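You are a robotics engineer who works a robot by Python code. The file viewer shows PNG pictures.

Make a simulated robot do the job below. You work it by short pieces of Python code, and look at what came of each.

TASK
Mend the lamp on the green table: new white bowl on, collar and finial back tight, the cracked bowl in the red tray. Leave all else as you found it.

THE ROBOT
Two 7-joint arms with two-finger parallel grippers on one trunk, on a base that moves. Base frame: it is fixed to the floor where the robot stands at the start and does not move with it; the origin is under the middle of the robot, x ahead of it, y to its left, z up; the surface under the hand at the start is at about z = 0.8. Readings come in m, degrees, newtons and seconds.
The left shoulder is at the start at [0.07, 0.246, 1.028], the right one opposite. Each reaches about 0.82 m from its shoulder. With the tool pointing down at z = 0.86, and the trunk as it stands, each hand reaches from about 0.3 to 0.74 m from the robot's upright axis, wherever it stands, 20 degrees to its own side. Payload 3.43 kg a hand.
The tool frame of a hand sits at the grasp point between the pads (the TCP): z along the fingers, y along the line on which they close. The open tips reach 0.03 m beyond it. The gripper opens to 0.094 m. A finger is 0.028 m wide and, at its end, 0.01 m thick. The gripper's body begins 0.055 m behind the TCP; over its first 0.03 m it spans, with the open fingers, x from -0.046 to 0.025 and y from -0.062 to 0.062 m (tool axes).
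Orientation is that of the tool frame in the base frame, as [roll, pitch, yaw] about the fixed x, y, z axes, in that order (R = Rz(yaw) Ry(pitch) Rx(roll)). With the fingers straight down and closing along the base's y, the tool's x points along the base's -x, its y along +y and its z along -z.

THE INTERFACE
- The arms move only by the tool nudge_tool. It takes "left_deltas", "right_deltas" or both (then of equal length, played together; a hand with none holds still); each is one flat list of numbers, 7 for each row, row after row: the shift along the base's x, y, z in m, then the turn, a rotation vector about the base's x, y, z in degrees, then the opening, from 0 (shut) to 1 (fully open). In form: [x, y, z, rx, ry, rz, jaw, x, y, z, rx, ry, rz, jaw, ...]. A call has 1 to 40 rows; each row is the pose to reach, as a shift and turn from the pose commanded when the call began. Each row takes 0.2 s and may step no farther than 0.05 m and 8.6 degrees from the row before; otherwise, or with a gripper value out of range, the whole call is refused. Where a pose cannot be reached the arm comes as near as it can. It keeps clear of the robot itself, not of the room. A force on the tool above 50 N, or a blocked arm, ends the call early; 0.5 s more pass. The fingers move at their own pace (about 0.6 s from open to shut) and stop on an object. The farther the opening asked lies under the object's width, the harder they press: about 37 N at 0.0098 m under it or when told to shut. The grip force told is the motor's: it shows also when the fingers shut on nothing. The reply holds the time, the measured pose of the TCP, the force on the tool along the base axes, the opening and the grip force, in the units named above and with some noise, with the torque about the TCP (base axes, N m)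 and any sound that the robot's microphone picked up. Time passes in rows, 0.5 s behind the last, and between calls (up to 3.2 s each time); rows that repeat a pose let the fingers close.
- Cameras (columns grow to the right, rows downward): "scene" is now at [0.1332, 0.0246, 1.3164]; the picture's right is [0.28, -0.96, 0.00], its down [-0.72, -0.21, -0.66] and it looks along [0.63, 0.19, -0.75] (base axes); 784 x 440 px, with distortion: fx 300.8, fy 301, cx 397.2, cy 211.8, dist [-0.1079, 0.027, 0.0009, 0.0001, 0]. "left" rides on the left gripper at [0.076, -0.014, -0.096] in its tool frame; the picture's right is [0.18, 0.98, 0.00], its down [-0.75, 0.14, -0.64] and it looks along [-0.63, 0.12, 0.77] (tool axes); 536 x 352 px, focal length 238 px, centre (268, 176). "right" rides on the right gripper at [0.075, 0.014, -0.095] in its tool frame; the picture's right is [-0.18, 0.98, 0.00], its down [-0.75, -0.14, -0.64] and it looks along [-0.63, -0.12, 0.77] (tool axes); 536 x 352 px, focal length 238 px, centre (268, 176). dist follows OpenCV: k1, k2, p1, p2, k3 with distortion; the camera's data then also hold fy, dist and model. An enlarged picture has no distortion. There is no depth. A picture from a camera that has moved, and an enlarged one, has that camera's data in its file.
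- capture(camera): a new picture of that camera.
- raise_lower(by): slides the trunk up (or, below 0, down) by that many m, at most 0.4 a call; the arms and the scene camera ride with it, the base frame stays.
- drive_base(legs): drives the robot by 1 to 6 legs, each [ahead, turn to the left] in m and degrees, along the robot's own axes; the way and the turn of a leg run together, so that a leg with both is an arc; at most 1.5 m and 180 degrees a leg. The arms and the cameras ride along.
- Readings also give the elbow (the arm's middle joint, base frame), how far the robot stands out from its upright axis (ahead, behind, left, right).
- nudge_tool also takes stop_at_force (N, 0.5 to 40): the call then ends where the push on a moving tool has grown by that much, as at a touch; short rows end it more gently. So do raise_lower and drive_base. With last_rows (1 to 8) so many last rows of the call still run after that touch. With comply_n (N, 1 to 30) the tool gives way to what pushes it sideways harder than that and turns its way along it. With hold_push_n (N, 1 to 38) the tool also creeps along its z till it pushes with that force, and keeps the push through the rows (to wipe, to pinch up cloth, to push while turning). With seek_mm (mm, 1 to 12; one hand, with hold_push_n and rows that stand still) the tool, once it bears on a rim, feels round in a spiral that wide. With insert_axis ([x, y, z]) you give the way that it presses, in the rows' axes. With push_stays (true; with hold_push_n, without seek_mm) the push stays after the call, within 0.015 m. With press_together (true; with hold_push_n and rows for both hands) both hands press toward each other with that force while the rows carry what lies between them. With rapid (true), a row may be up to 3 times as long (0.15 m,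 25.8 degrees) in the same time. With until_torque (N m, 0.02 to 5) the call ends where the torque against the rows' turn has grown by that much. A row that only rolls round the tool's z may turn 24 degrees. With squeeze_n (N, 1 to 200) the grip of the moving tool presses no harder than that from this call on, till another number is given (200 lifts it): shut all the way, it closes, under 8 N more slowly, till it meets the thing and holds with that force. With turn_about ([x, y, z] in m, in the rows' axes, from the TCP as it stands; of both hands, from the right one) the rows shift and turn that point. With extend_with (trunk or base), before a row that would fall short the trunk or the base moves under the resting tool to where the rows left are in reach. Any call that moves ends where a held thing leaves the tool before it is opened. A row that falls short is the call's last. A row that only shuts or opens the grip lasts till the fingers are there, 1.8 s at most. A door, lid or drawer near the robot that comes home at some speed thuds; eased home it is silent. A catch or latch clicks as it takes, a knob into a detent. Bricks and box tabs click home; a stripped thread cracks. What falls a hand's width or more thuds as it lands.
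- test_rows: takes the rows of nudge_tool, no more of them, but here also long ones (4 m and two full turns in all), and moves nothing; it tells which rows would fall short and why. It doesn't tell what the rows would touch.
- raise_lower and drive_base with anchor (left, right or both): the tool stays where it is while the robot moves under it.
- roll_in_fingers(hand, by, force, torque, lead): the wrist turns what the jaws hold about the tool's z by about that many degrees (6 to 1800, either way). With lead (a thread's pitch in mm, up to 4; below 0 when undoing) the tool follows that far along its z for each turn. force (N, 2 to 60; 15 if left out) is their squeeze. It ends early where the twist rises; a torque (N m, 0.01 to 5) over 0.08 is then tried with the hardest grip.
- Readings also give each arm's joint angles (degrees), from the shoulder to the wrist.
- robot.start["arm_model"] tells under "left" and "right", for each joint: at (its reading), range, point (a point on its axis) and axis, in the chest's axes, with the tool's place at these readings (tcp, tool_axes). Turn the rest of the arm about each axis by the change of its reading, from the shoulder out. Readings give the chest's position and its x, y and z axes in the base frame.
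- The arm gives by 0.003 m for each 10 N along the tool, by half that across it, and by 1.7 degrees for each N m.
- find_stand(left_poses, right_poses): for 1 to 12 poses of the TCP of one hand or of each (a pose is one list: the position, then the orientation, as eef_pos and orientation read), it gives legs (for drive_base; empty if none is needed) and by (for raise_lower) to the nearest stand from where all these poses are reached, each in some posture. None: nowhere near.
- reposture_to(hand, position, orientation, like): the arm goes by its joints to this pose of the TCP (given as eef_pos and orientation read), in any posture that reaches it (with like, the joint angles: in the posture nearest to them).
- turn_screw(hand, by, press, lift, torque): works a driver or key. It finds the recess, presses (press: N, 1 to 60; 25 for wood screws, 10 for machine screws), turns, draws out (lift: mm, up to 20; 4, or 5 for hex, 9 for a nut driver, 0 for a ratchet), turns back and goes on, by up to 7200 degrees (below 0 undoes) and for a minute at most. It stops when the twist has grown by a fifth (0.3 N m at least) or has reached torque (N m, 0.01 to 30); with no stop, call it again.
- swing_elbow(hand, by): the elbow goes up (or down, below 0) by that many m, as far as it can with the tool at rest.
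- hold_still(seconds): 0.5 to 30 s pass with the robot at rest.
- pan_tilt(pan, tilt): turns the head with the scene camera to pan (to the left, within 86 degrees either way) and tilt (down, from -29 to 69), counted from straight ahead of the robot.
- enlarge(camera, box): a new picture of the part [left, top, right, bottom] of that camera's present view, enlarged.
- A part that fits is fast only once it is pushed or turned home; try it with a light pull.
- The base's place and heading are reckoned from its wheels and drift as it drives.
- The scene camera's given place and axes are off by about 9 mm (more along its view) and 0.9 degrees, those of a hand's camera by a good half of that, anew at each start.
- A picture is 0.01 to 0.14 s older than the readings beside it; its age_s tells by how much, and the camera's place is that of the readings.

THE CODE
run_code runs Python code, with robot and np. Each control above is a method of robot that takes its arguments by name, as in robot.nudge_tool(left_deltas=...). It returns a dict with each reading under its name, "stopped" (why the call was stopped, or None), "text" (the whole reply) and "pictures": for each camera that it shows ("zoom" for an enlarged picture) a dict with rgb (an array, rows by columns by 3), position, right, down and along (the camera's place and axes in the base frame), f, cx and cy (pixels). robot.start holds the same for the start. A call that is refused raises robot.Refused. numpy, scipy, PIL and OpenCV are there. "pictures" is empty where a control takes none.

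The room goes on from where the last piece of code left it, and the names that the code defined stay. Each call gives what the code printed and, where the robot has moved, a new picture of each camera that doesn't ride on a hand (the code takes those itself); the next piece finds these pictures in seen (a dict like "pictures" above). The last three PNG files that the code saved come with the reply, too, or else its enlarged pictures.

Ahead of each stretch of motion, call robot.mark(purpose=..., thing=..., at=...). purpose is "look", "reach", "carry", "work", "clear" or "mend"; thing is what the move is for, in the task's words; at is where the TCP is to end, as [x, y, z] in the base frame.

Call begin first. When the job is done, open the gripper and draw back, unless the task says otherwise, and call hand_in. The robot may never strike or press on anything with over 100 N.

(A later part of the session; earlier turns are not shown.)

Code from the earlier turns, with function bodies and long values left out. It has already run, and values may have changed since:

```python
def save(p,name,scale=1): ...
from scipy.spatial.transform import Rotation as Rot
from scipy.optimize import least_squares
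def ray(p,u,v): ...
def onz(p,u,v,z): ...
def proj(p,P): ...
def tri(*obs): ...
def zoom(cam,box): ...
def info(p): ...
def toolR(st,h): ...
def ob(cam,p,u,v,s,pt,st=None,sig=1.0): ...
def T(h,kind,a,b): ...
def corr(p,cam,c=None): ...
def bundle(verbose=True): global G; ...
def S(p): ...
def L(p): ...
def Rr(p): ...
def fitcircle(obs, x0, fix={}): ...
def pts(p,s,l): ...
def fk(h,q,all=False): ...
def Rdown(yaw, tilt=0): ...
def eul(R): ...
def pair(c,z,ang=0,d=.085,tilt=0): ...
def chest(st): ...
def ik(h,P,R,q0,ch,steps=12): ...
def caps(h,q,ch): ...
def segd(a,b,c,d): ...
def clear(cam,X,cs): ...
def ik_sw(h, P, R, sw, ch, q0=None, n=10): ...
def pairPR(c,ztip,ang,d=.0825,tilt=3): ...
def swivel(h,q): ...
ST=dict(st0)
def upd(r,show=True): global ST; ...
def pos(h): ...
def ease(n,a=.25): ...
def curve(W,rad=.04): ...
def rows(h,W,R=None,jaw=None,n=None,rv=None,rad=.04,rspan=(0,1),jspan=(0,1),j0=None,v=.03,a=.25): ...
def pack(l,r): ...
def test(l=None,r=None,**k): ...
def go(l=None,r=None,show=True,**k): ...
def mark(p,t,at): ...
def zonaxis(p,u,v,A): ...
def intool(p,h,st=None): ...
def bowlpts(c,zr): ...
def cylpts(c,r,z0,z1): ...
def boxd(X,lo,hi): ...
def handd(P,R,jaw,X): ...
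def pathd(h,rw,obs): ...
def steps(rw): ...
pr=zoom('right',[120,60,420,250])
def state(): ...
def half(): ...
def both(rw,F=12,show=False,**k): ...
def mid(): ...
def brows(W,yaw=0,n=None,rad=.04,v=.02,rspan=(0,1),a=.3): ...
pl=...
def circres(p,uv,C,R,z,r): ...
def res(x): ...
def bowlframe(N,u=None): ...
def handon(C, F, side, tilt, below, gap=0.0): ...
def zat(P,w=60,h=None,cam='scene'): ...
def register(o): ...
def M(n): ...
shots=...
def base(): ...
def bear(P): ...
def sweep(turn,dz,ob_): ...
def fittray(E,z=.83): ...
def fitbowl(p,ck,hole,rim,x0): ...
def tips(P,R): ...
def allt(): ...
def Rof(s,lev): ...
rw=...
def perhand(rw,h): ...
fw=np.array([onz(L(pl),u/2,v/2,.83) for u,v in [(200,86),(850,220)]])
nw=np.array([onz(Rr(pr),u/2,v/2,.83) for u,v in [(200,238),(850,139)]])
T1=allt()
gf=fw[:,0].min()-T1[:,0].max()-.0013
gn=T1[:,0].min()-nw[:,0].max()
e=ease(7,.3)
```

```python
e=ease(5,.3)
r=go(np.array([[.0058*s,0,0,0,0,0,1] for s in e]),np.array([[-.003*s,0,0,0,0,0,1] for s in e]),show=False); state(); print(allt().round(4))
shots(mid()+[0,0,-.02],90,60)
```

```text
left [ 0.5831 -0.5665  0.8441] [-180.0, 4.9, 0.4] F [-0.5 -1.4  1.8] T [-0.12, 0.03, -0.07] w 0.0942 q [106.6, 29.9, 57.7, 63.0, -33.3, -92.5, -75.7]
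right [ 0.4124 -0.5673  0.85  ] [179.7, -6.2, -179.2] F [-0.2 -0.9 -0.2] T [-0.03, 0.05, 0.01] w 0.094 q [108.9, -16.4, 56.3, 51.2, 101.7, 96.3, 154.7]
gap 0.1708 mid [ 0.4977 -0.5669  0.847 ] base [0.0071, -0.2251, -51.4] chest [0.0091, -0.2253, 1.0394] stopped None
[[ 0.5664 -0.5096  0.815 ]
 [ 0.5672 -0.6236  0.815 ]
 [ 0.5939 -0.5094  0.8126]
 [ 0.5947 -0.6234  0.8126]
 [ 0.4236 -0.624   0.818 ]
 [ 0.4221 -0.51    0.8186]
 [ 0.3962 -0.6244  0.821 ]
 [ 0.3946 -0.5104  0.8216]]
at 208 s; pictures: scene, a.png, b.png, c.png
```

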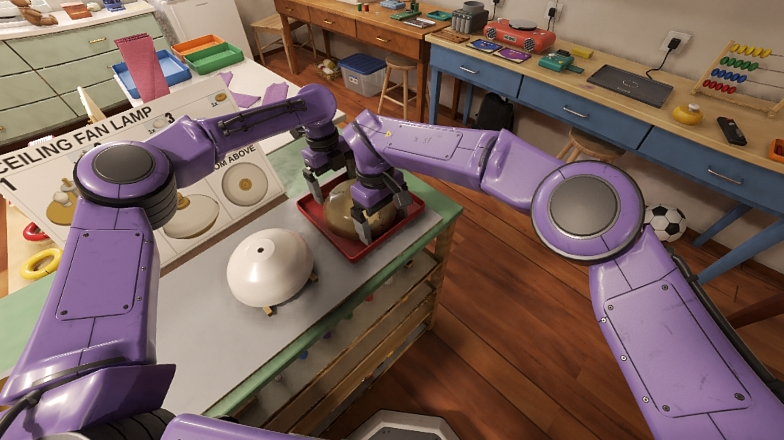

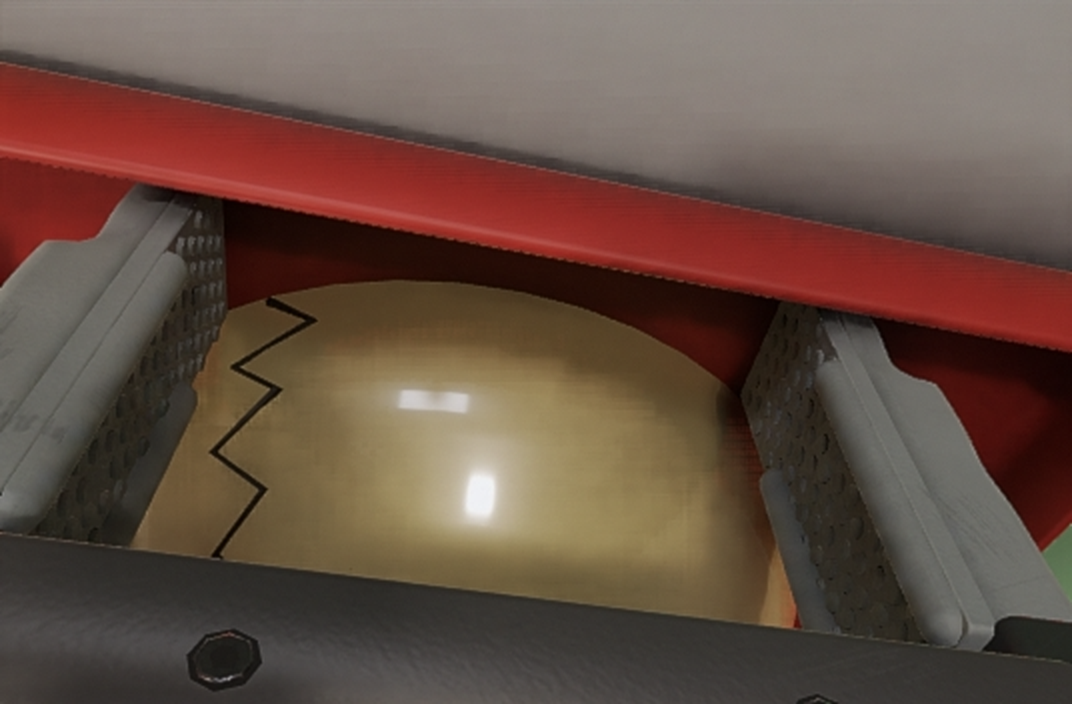

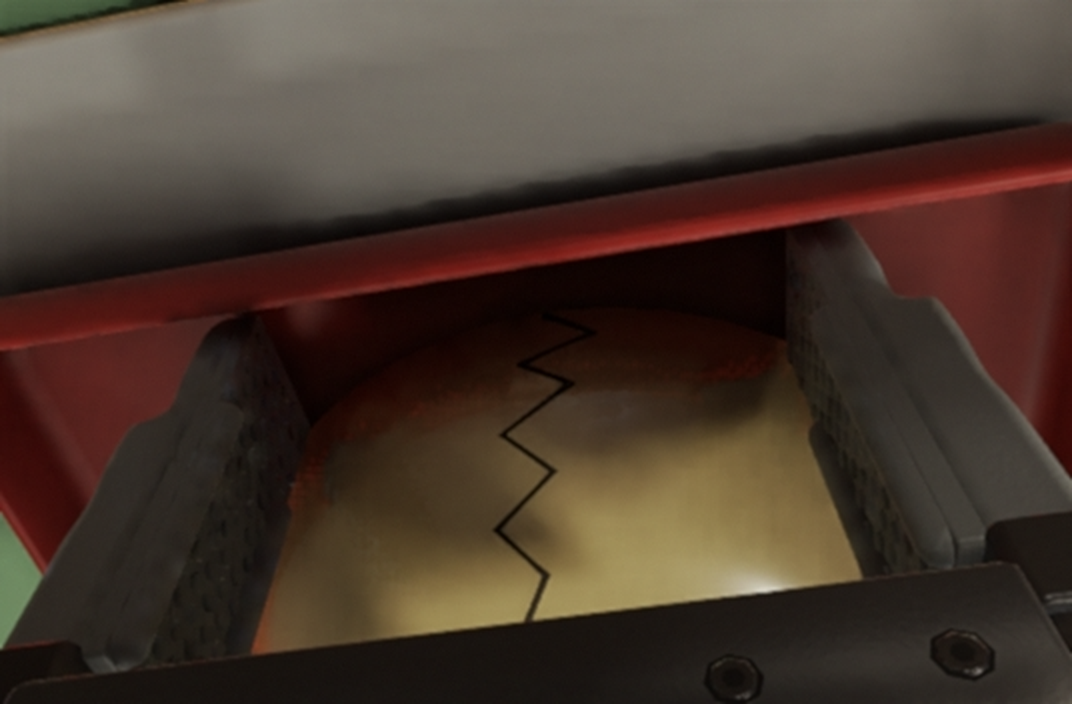

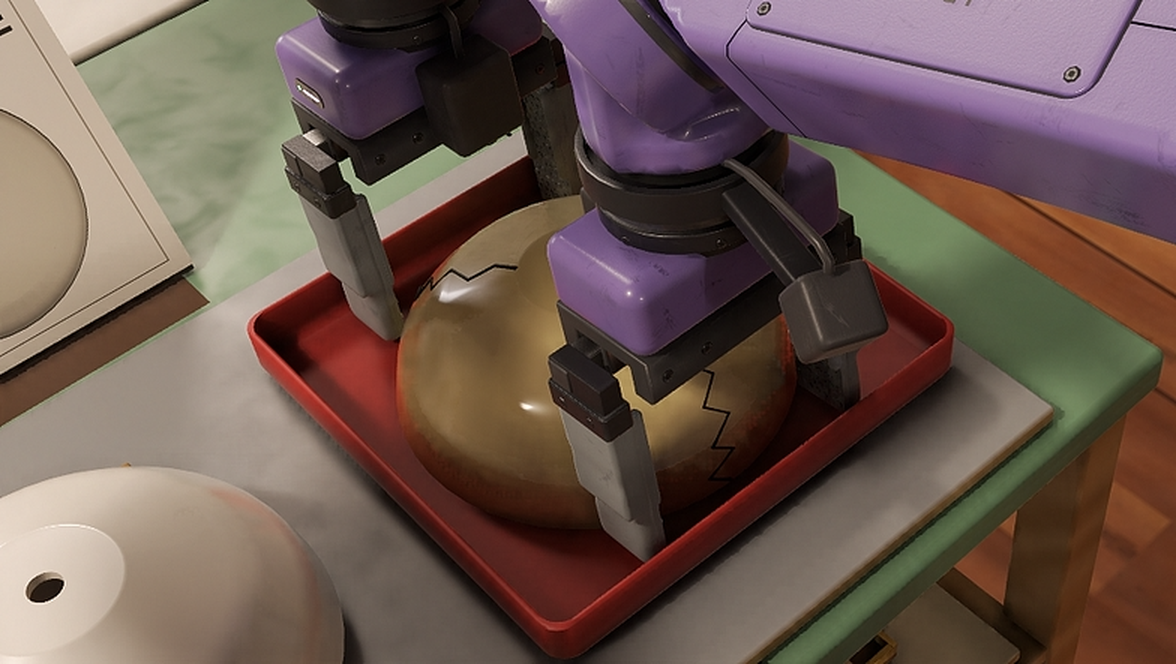

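```python
def head(): return ST['robot x, y, heading'][2]
def rob(P): return base()+Rot.from_euler('z',head(),degrees=True).apply(np.array(P,float))
Cw=rob([.56,.10,0])
(PL,RL),(PR,RR)=pairPR(Cw,.905,head()+19,d=.10,tilt=5)
lr=rows('left',[pos('left')+[.002,0,.085],PL],R=RL,n=20,rad=.04,rspan=(.25,1))
rr=rows('right',[pos('right')+[0,0,.082],PR],R=RR,n=20,rad=.04,rspan=(.28,1))
ob2=dict(bowl=bowlpts((.497,-.567),.812),white=bowlpts((.498,-.34),.821))
print([pathd('left',x[None],ob2)['bowl'] for x in lr],[pathd('right',x[None],ob2)['bowl'] for x in rr],pathd('left',lr,ob2),steps(lr),steps(rr))
t=robot.test_rows(**pack(lr,rr))['text']; print(t)
if t.startswith('every') and max(steps(lr)[1],steps(rr)[1])<8.5:
    mark('clear','cracked bowl',PL)
    r=go(lr,rr,show=False); state()
    z=zat([.497,-.567,.83],90,60); save(z,'c.png',1.5)
```

```text
[0.0011, 0.0018, 0.0032, 0.006, 0.0131, 0.0206, 0.0253, 0.0318, 0.0377, 0.041, 0.0421, 0.0422, 0.043, 0.0409, 0.0381, 0.0363, 0.0358, 0.0359, 0.036, 0.0361] [0.0046, 0.0054, 0.0069, 0.0107, 0.0183, 0.0262, 0.034, 0.0423, 0.0505, 0.0568, 0.0616, 0.0662, 0.0713, 0.0767, 0.0824, 0.0883, 0.0934, 0.0971, 0.099, 0.0995] {'bowl': 0.0011, 'white': 0.0853} (np.float64(0.0115), np.float64(4.9)) (np.float64(0.0123), np.float64(5.16))
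every row is in reach
left [ 0.4906 -0.5136  0.933 ] [-179.7, 4.9, 57.9] F [-0.1  0.2  0.7] T [0.03, 0.02, -0.02] w 0.0942 q [135.1, 37.4, 44.2, 97.1, -29.6, -82.9, -7.4]
right [ 0.3808 -0.6878  0.936 ] [179.9, 4.6, -122.8] F [ 0.7 -0.1 -0.5] T [0.0, -0.02, 0.01] w 0.094 q [113.8, 1.6, 61.2, 54.0, 100.0, 98.2, 84.9]
gap 0.2059 mid [ 0.4357 -0.6007  0.9345] base [0.0071, -0.2251, -51.4] chest [0.0083, -0.2271, 1.0401] stopped None
at 213 s; pictures: scene, c.png
```

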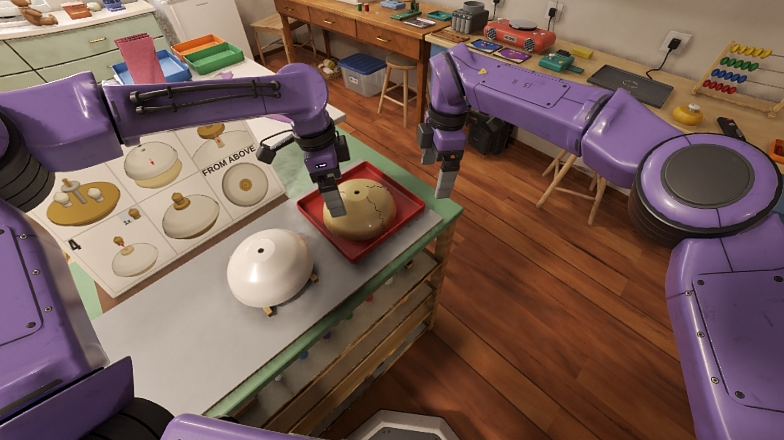

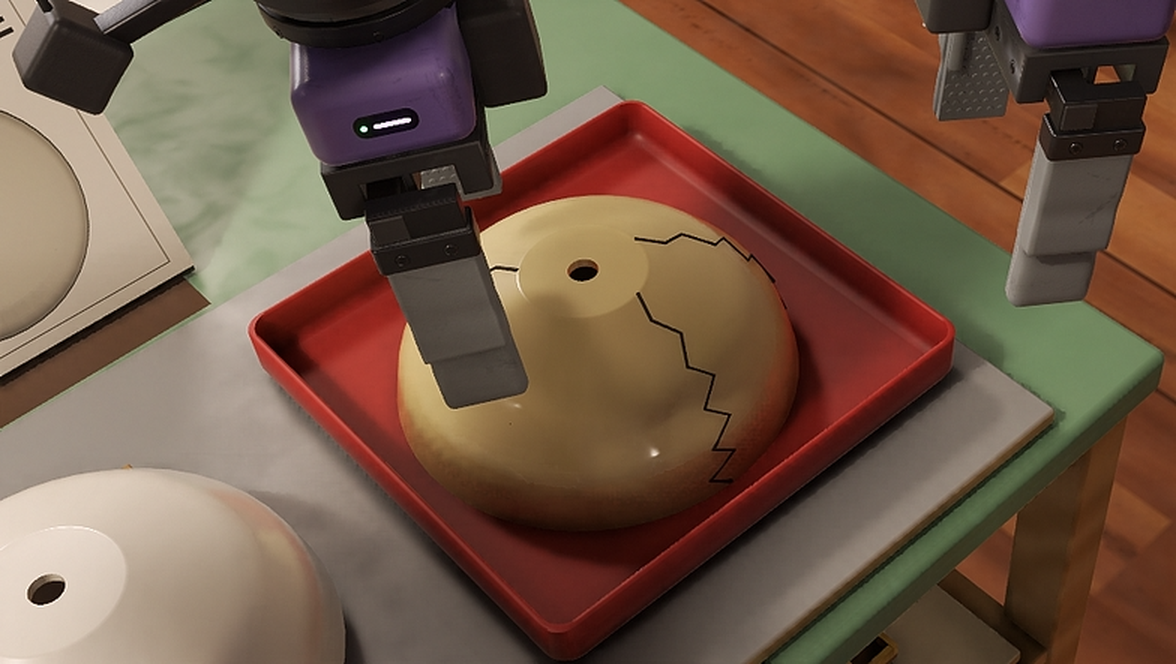

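```python
W=onz(S(z),46/1.5,590/1.5,.880); print(W)
def arc(x):
    s,t=x[0],np.radians(x[1]); h=np.radians(head()); ch_=s*np.sinc(t/2/np.pi)
    B=base()+ch_*np.array([np.cos(h+t/2),np.sin(h+t/2),0]); return B,h+t
def res(x):
    B,h=arc(x); return (B+Rot.from_euler('z',h).apply([.56,.10,0])-W)[:2]
s=least_squares(res,[-.07,24]); print(s.x,arc(s.x)[0],np.degrees(arc(s.x)[1])+19)
mark('reach','new white bowl',(W[0]+.01,W[1]+.085,.843))
r=upd(robot.drive_base(legs=[[round(float(s.x[0]),4),round(float(s.x[1]),2)]]),False); state()
pl=robot.capture(camera='left')['pictures']['left']; save(pl,'a.png',2)
ps=zat(mid()+[0,0,-.08],90,60); save(ps,'b.png',1.5)
zlamp=zat([.52,.10,.86],85,60); save(zlamp,'c.png',1.5)
```

```text
[ 0.4969 -0.339   0.88  ]
[-0.0729 25.007 ] [-0.0492 -0.1797  0.    ] -7.392951145010613
left [ 0.5114 -0.2317  0.9332] [-179.7, 5.0, 83.3] F [-0.2 -0.8 -0.7] T [0.02, -0.01, 0.01] w 0.0942 q [135.1, 37.4, 44.1, 97.1, -29.5, -83.0, -7.5]
right [ 0.4877 -0.4363  0.9361] [179.8, 4.6, -97.1] F [-0.7  0.3 -0.2] T [0.02, 0.02, -0.01] w 0.094 q [113.7, 1.4, 61.3, 53.8, 100.0, 98.3, 84.8]
gap 0.206 mid [ 0.4995 -0.334   0.9346] base [-0.0486, -0.1789, -25.7] chest [-0.0456, -0.1818, 1.0417] stopped None
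at 215 s; pictures: scene, a.png, b.png, c.png
```

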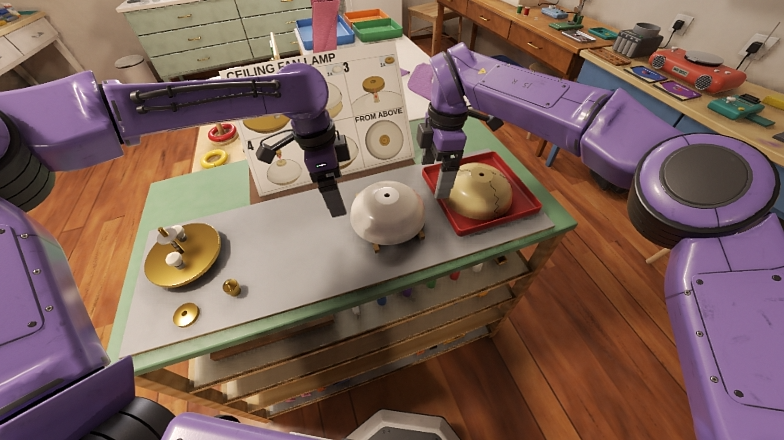

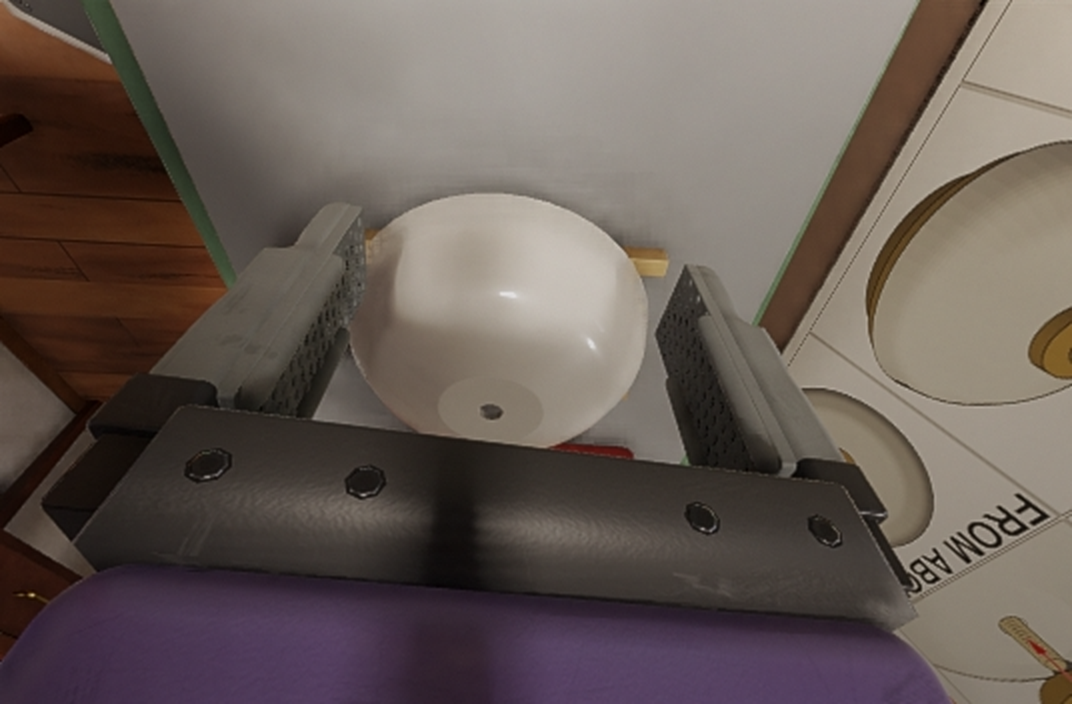

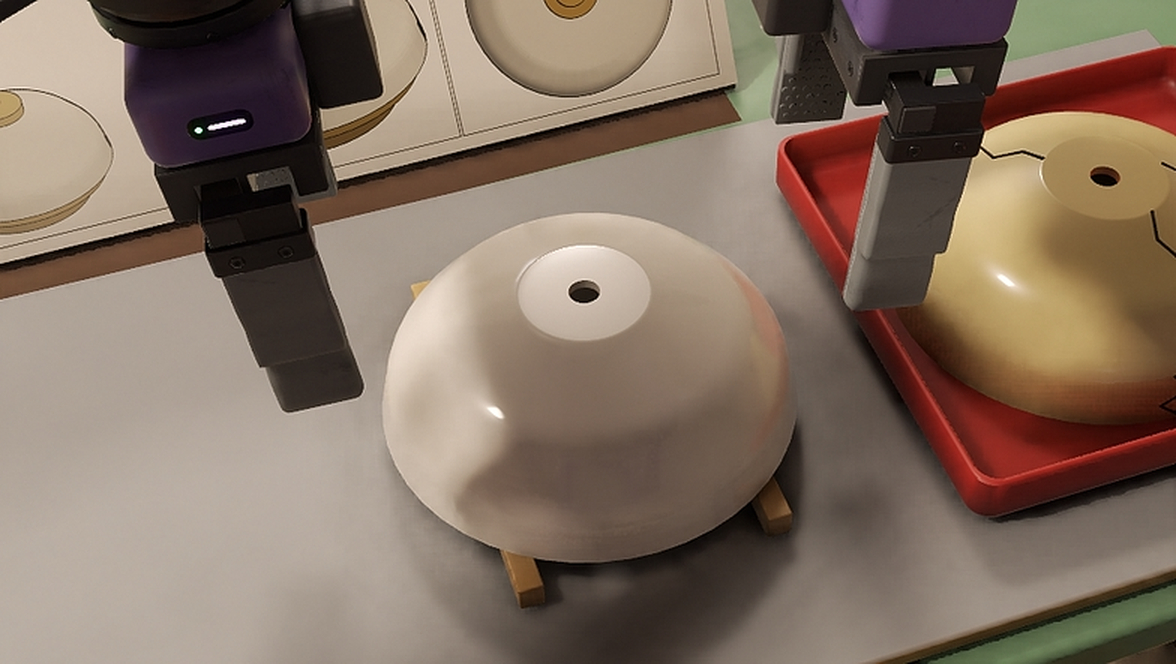

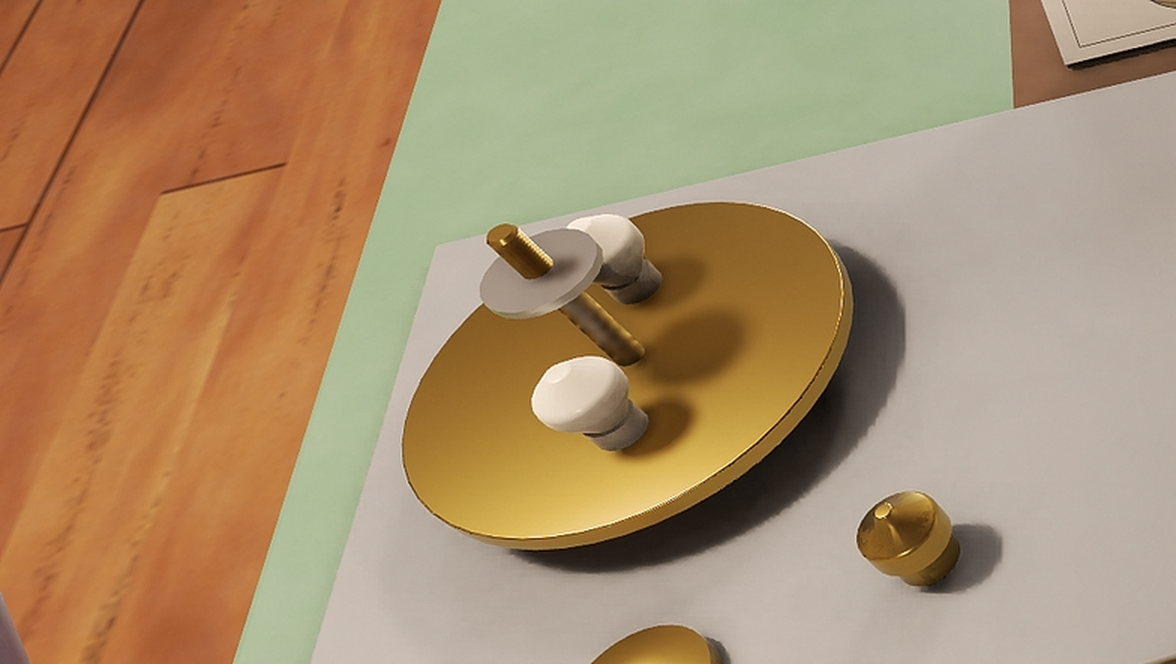

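```python
pl=zoom('left',[160,85,350,235]); save(pl,'a.png',2)
pr=zoom('right',[180,85,390,235]); save(pr,'b.png',2)
zparts=zat([.40,.10,.82],80,55); save(zparts,'c.png',1.5)
a=S(zlamp)
pan=pts(a,1.5,[(403,440),(430,365),(470,315),(660,210),(740,202),(810,225),(843,290),(815,372),(760,438),(690,490),(600,527),(520,538),(450,522),(415,490)])
print('pan',fitcircle(pan,[.52,.1,.835,.077],{2:.835}),'stem',onz(a,502/1.5,233/1.5,.915),'fin',onz(a,883/1.5,510/1.5,.8455),'bFL',onz(a,437/1.5,246/1.5,.8075))
```

```text
pan (array([0.5281, 0.1087, 0.835 , 0.0776]), np.float64(0.000664351456361803)) stem [0.5265 0.1072 0.915 ] fin [0.4172 0.0051 0.8455] bFL [0.6444 0.2184 0.8075]
at 215 s; pictures: a.png, b.png, c.png
```

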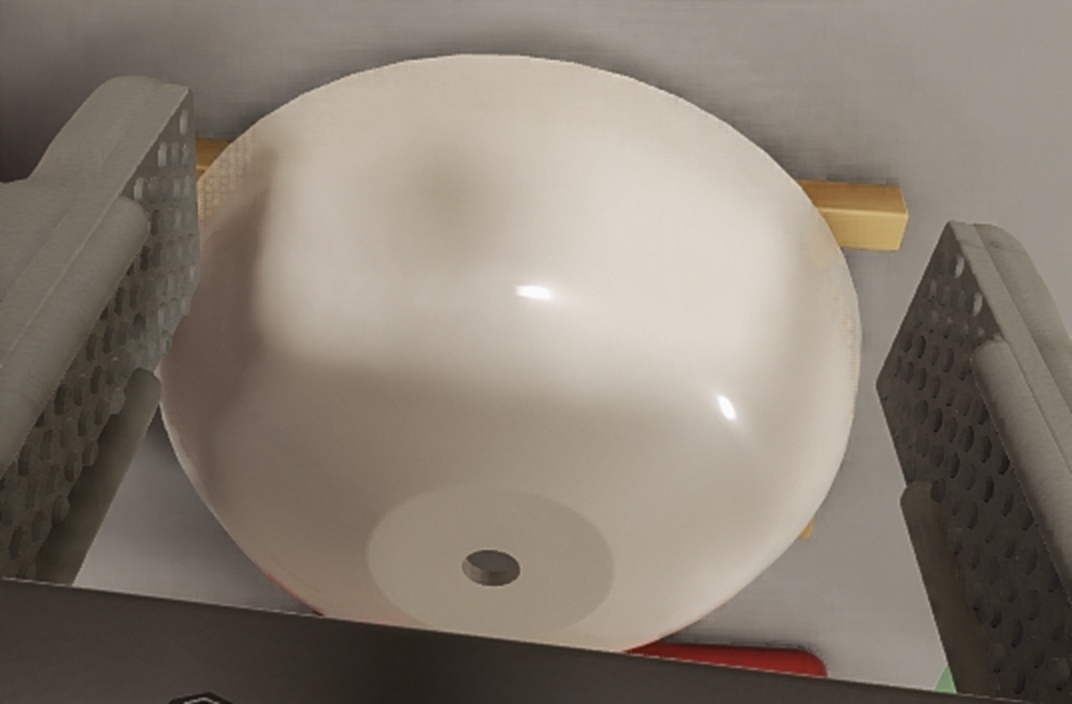

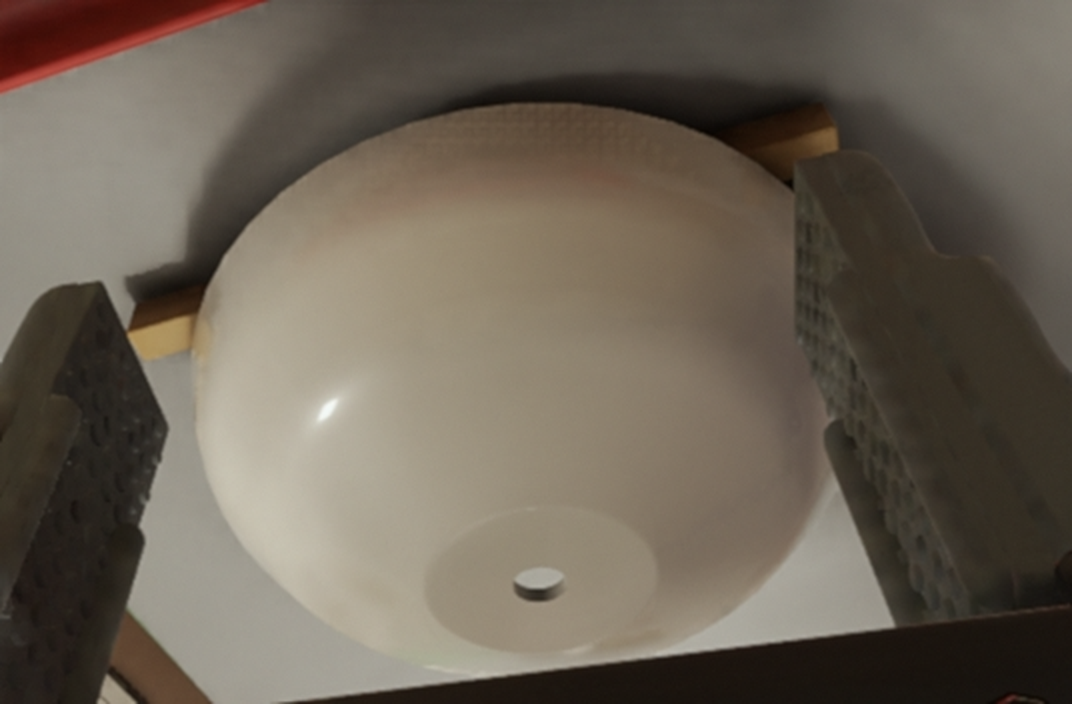

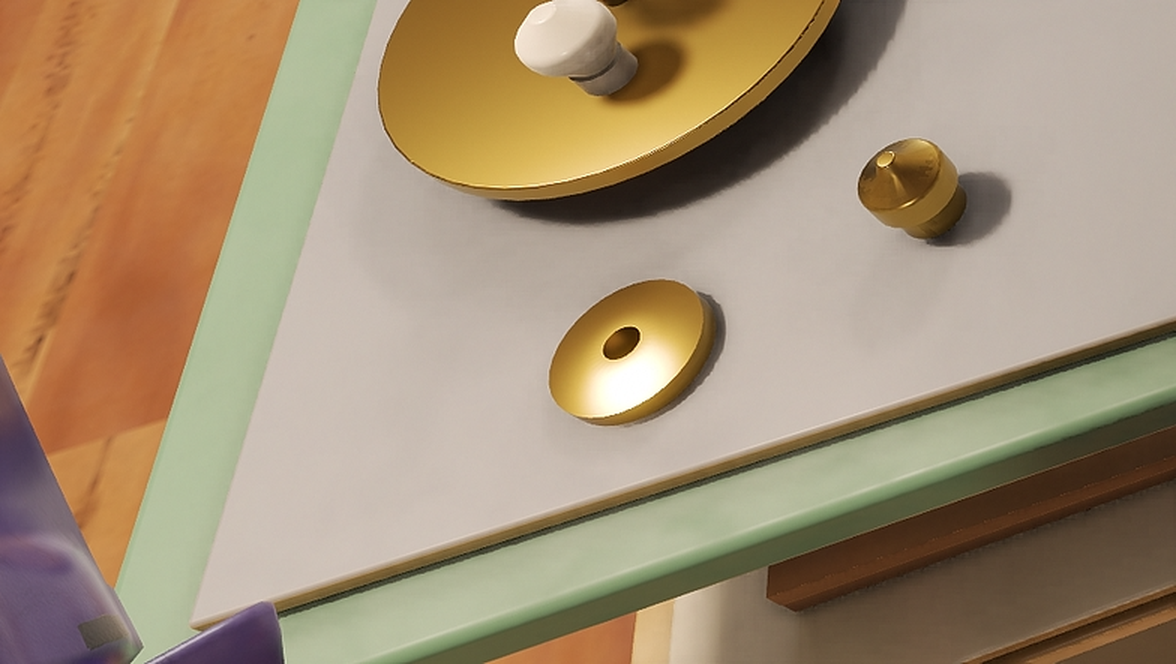

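```python
WH,e_=tri((S(ps),584/1.5,292/1.5),(L(pl),491/2,568/2),(Rr(pr),539/2,584/2)); print('hole',WH,e_)
ol=pts(L(pl),2,[(210,168),(280,106),(380,66),(480,54),(600,69),(700,108),(800,183),(845,260)])
orr=pts(Rr(pr),2,[(225,255),(300,178),(400,126),(530,102),(640,113),(720,140),(785,183)])
os_=pts(S(ps),1.5,[(392,460),(440,520),(500,549),(590,563),(680,545),(750,503),(790,445)])
print('rim',fitcircle(ol+orr+os_,[.5,-.33,.82,.084]))
for n,o in (('l',ol),('r',orr),('s',os_)): print(n,fitcircle(o,[.5,-.33,.82,.084],{3:.084}))
sl_=np.array([onz(Rr(pr),u/2,v/2,.82) for u,v in [(128,332),(836,125)]]+[onz(L(pl),u/2,v/2,.82) for u,v in [(908,213),(200,168)]]); print(sl_,np.degrees(np.arctan2(*(sl_[0]-sl_[1])[1::-1])),np.degrees(np.arctan2(*(sl_[2]-sl_[3])[1::-1])))
print('tray wall',[onz(Rr(pr),u/2,v/2,.83) for u,v in [(5,90),(260,3)]])
MR,Mt=register(dict(fin=(S(zlamp),883/1.5,510/1.5),col=(S(zparts),621/1.5,343/1.5),bNL=(S(zparts),191/1.5,627/1.5),bFL=(S(zlamp),437/1.5,246/1.5),whole=(S(ps),584/1.5,292/1.5)))
print(M('stem'))
```

```text
hole [ 0.5008 -0.3332  0.8797] [np.float64(0.0008818287011638995), np.float64(0.001439135903717929), np.float64(0.000689527374709383)]
rim (array([ 0.5001, -0.3332,  0.8207,  0.0841]), np.float64(0.0022302679333654485))
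l (array([ 0.5021, -0.3336,  0.8216,  0.084 ]), np.float64(0.00038892558323475046))
r (array([ 0.4995, -0.3337,  0.8227,  0.084 ]), np.float64(0.00013807280162539404))
s (array([ 0.4928, -0.3309,  0.8303,  0.084 ]), np.float64(0.00042870993682304903))
[[ 0.5841 -0.3856  0.82  ]
 [ 0.4161 -0.3873  0.82  ]
 [ 0.5856 -0.2792  0.82  ]
 [ 0.4348 -0.2815  0.82  ]] 0.5916486561054738 0.8669274695403979
tray wall [array([ 0.5708, -0.4528,  0.83  ]), array([ 0.5172, -0.4529,  0.83  ])]
rot -1.5453073448507406 t [-0.0067  0.0013  0.    ] res mm [[-0.4, -0.2], [0.2, -0.6], [0.5, -0.3], [-0.3, -0.4], [-0.0, 1.4]]
[0.5269 0.108  0.915 ]
at 215 s; pictures: none, as the robot has not moved
```

```python
WC=np.array([.5008,-.3335,.8215]); FW=Rot.from_euler('z',-5,degrees=True).as_matrix()
HL=handon(WC,FW,1,7,.0065,.005); HR=handon(WC,FW,-1,7,.0065,.005)
print(tips(*HL)[:,2])
lr=rows('left',[HL[0]+FW@[0,.002,.04],HL[0]],R=HL[1],n=11,rspan=(0,.6),a=.4); rr=rows('right',[HR[0]+FW@[0,-.001,.04],HR[0]],R=HR[1],n=11,rspan=(0,.6),a=.4)
ob3=dict(white=bowlpts(WC,.8215),slats=np.array([[x,-.3335+(x-.5)*.012+s*.053,z] for x in np.linspace(.416,.585,60) for s in (1,-1) for z in (.81,.815,.82)]),tray=np.array([[x,-.4528,z] for x in np.linspace(.39,.61,80) for z in (.81,.82,.832)]),old=bowlpts((.5,-.56),.812))
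print(pathd('left',lr,ob3),pathd('right',rr,ob3))
t=robot.test_rows(**pack(lr,rr))['text']; print(t)
if t.startswith('every'):
    mark('reach','new white bowl',HL[0])
    r=go(lr,rr,show=False); state(); print(HL[0],HR[0],allt()[:,2])
    shots(WC+[0,0,.02],75,50)
```

```text
[0.8151 0.8151 0.8117 0.8117]
{'white': 0.0031, 'slats': 0.0141, 'tray': 0.1803, 'old': 0.2102} {'white': 0.0033, 'slats': 0.0141, 'tray': 0.0108, 'old': 0.0394}
every row is in reach
left [ 0.5098 -0.2425  0.8439] [-179.9, 6.8, 85.2] F [ 0.9 -0.2 -0.5] T [-0.04, 0.01, -0.02] w 0.0942 q [125.9, 36.3, 42.0, 99.1, -41.0, -67.8, -7.9]
right [ 0.4918 -0.4231  0.8433] [-179.9, 7.2, -94.9] F [ 0.  -0.7  0.5] T [0.02, 0.01, 0.0] w 0.094 q [103.8, 1.2, 61.8, 54.8, 99.2, 87.3, 88.4]
gap 0.1815 mid [ 0.5008 -0.3328  0.8436] base [-0.0486, -0.1789, -25.7] chest [-0.0453, -0.1823, 1.0416] stopped None
[ 0.5087 -0.2432  0.8436] [ 0.4929 -0.4238  0.8436] [0.8154 0.8152 0.8122 0.812  0.815  0.8148 0.8115 0.8113]
at 217 s; pictures: scene, a.png, b.png, c.png
```

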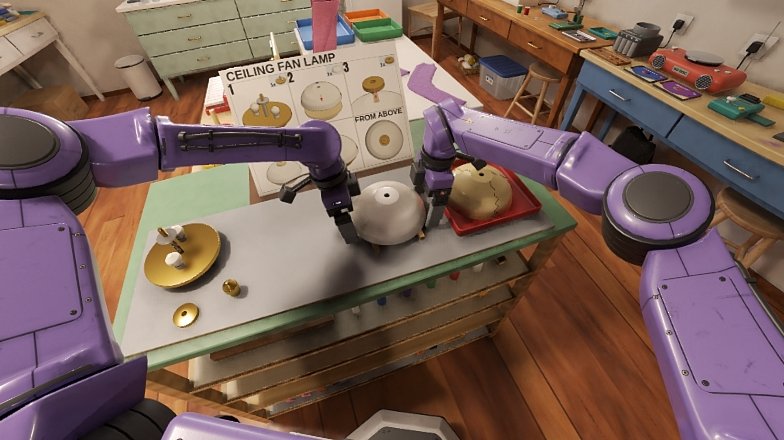

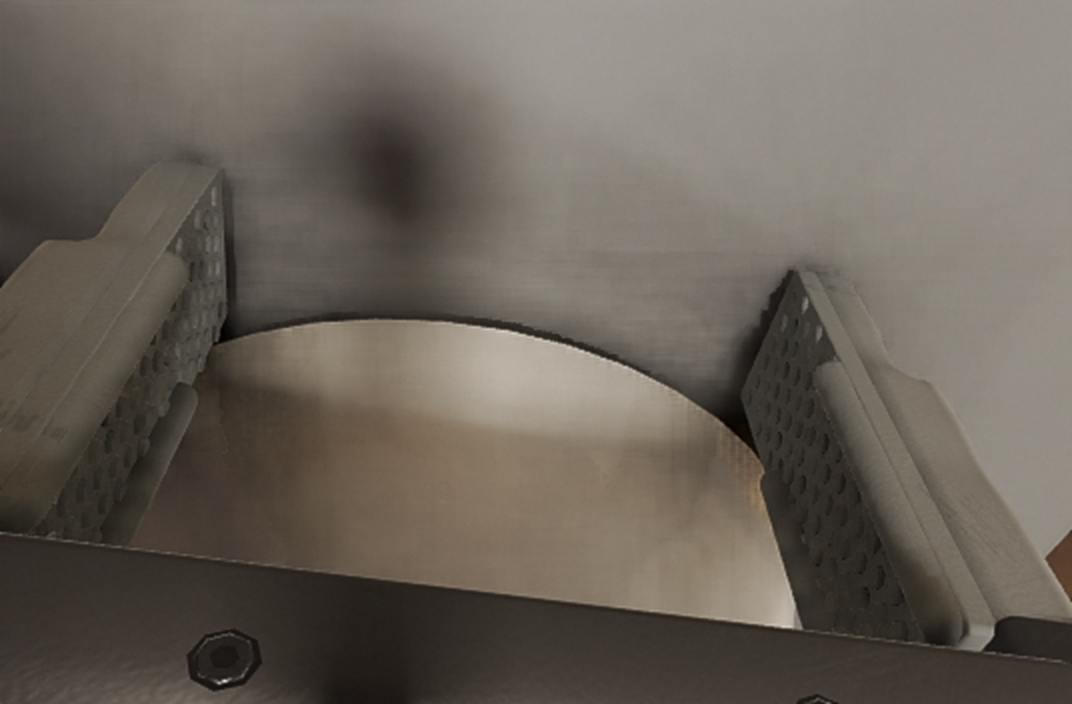

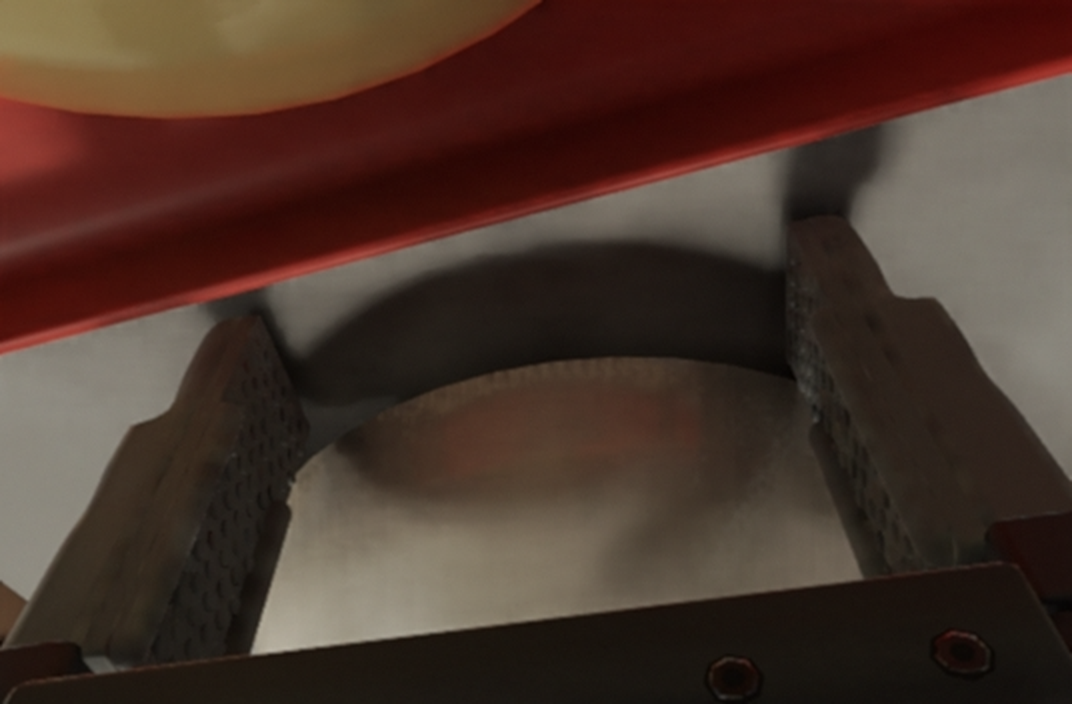

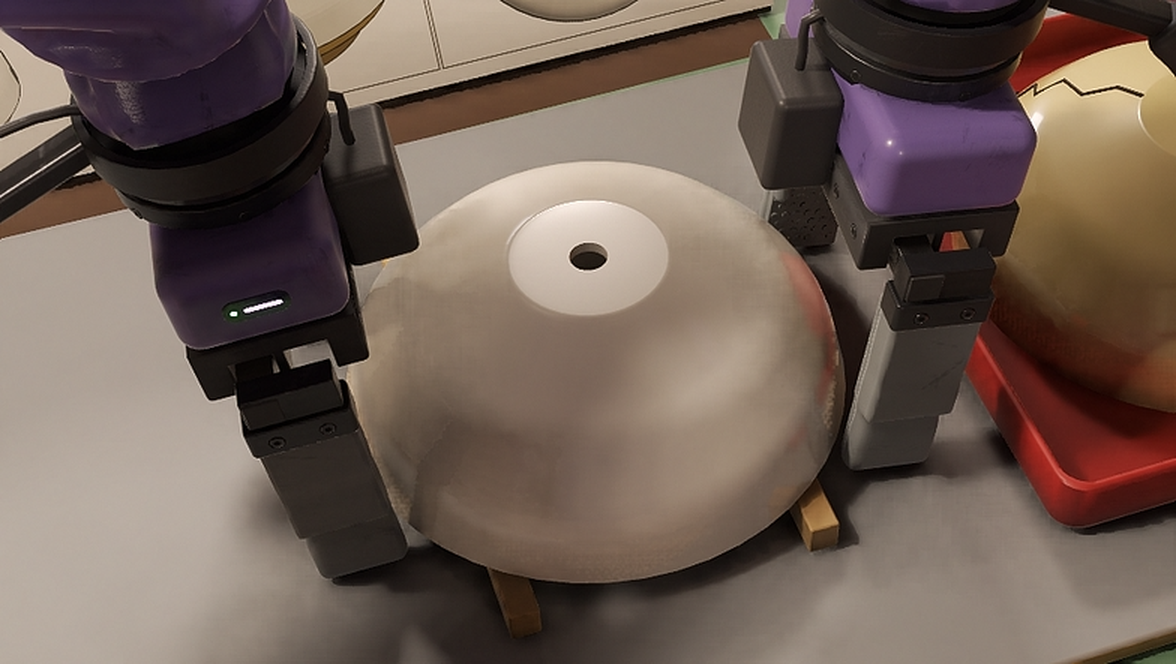

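```python
cl_,e1=fitcircle(pts(L(pl),2,[(225,342),(300,325),(390,319),(490,327),(580,349),(670,387),(745,443)]),[.5,-.33,.82,.084],{2:.8215,3:.084})
cr_,e2=fitcircle(pts(Rr(pr),2,[(305,465),(380,413),(460,381),(600,356),(680,359),(780,377)]),[.5,-.33,.82,.084],{2:.8215,3:.084})
print(cl_,e1,cr_,e2,onz(S(ps),588/1.5,256/1.5,.8797))
HL=handon(cl_[:3],FW,1,7,.0075,-.001); HR=handon(cr_[:3],FW,-1,7,.0075,-.001)
mark('reach','new white bowl',HL[0])
r=go(rows('left',[HL[0]],R=HL[1],n=5),rows('right',[HR[0]],R=HR[1],n=5),show=False); state()
mark('carry','new white bowl',HL[0]+[0,0,.12])
r=both([[0,0,0,0,0,0,1]]*7,F=22)
shots(WC+[0,0,.02],75,50); print(ST['left_contact_force'],ST['right_contact_force'],allt()[:,2])
```

```text
[ 0.5026 -0.334   0.8215  0.084 ] 8.744466406679363e-05 [ 0.4996 -0.333   0.8215  0.084 ] 0.00038510881773499983 [ 0.5    -0.3327  0.8797]
left [ 0.5104 -0.2489  0.8417] [179.9, 7.1, 84.3] F [-2.   6.5  1.3] T [0.15, 0.09, -0.3] w 0.0943 q [125.2, 35.5, 42.5, 98.4, -40.8, -67.6, -8.6]
right [ 0.4933 -0.4201  0.8423] [-179.9, 6.7, -95.0] F [ 1.7 -4.5 -0.3] T [-0.14, -0.18, 0.02] w 0.094 q [103.7, 0.6, 61.7, 54.4, 99.0, 87.3, 88.9]
gap 0.1721 mid [ 0.5019 -0.3345  0.842 ] base [-0.0486, -0.1789, -25.7] chest [-0.0455, -0.1822, 1.0416] stopped None
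left [ 0.5098 -0.2519  0.843 ] [-179.9, 6.0, 84.0] F [-1.1  18.69  2.6 ] T [0.46, 0.06, -0.47] w 0.0943 q [125.0, 34.5, 42.5, 97.7, -40.3, -68.4, -8.5]
right [ 0.4945 -0.4209  0.8429] [180.0, 5.7, -95.1] F [ -0.63 -17.23   1.15] T [-0.47, 0.06, 0.25] w 0.094 q [103.8, -0.3, 61.3, 53.5, 98.6, 88.0, 88.7]
gap 0.1697 mid [ 0.5021 -0.3364  0.8429] base [-0.0486, -0.1789, -25.7] chest [-0.046, -0.1821, 1.0416] stopped None
[-1.4, 22.2, 3.6] [-0.2, -22.0, 1.3] [0.8143 0.8141 0.8114 0.8112 0.814  0.814  0.8113 0.8113]
at 220 s; pictures: scene, a.png, b.png, c.png
```

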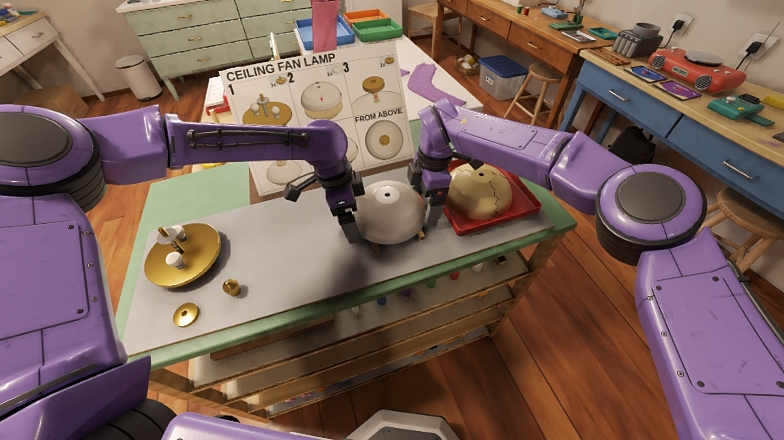

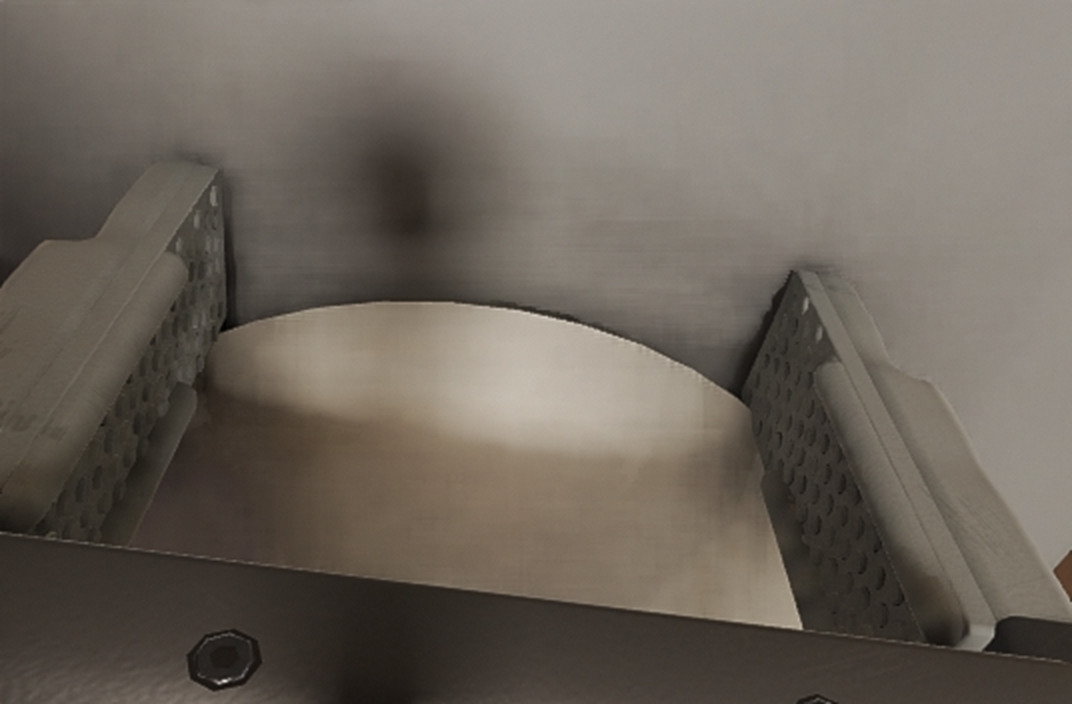

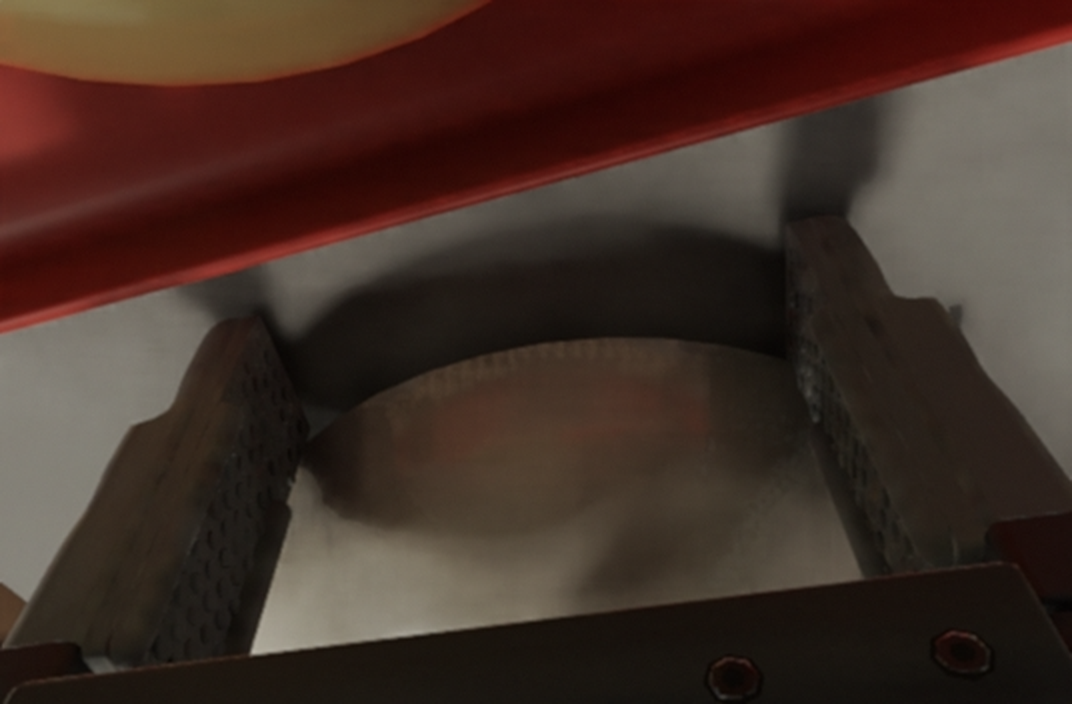

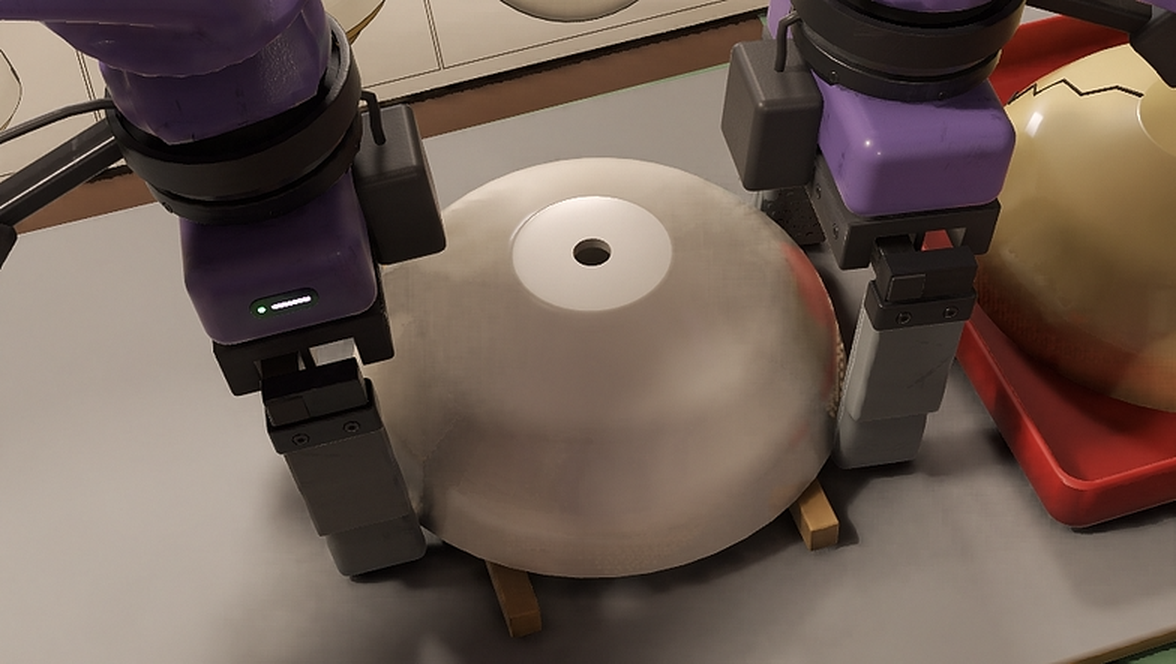

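```python
ref_l=pl['rgb'].astype(float); ref_r=pr['rgb'].astype(float)
r=upd(robot.raise_lower(by=.12,stop_at_force=25),False); state(); print(allt()[:,2])
shots(mid()+[0,0,0],75,50)
zlamp=zat([.50,.09,.85],80,60)
```

```text
left [ 0.5099 -0.2503  0.959 ] [-179.9, 5.9, 84.0] F [ 0.4 21.9 -2.6] T [0.44, -0.05, -0.43] w 0.0943 q [124.8, 34.3, 42.3, 97.6, -40.6, -68.1, -8.5]
right [ 0.4955 -0.4196  0.9632] [-179.9, 5.6, -95.0] F [ -0.4 -20.   -1. ] T [-0.5, 0.06, 0.21] w 0.094 q [103.9, -0.5, 61.0, 53.5, 98.7, 87.7, 88.9]
gap 0.17 mid [ 0.5027 -0.3349  0.9611] base [-0.0486, -0.1789, -25.7] chest [-0.0451, -0.1805, 1.1621] stopped None
[0.9303 0.9301 0.9274 0.9272 0.9344 0.9342 0.9317 0.9315]
at 228 s; pictures: scene, a.png, b.png, c.png
```

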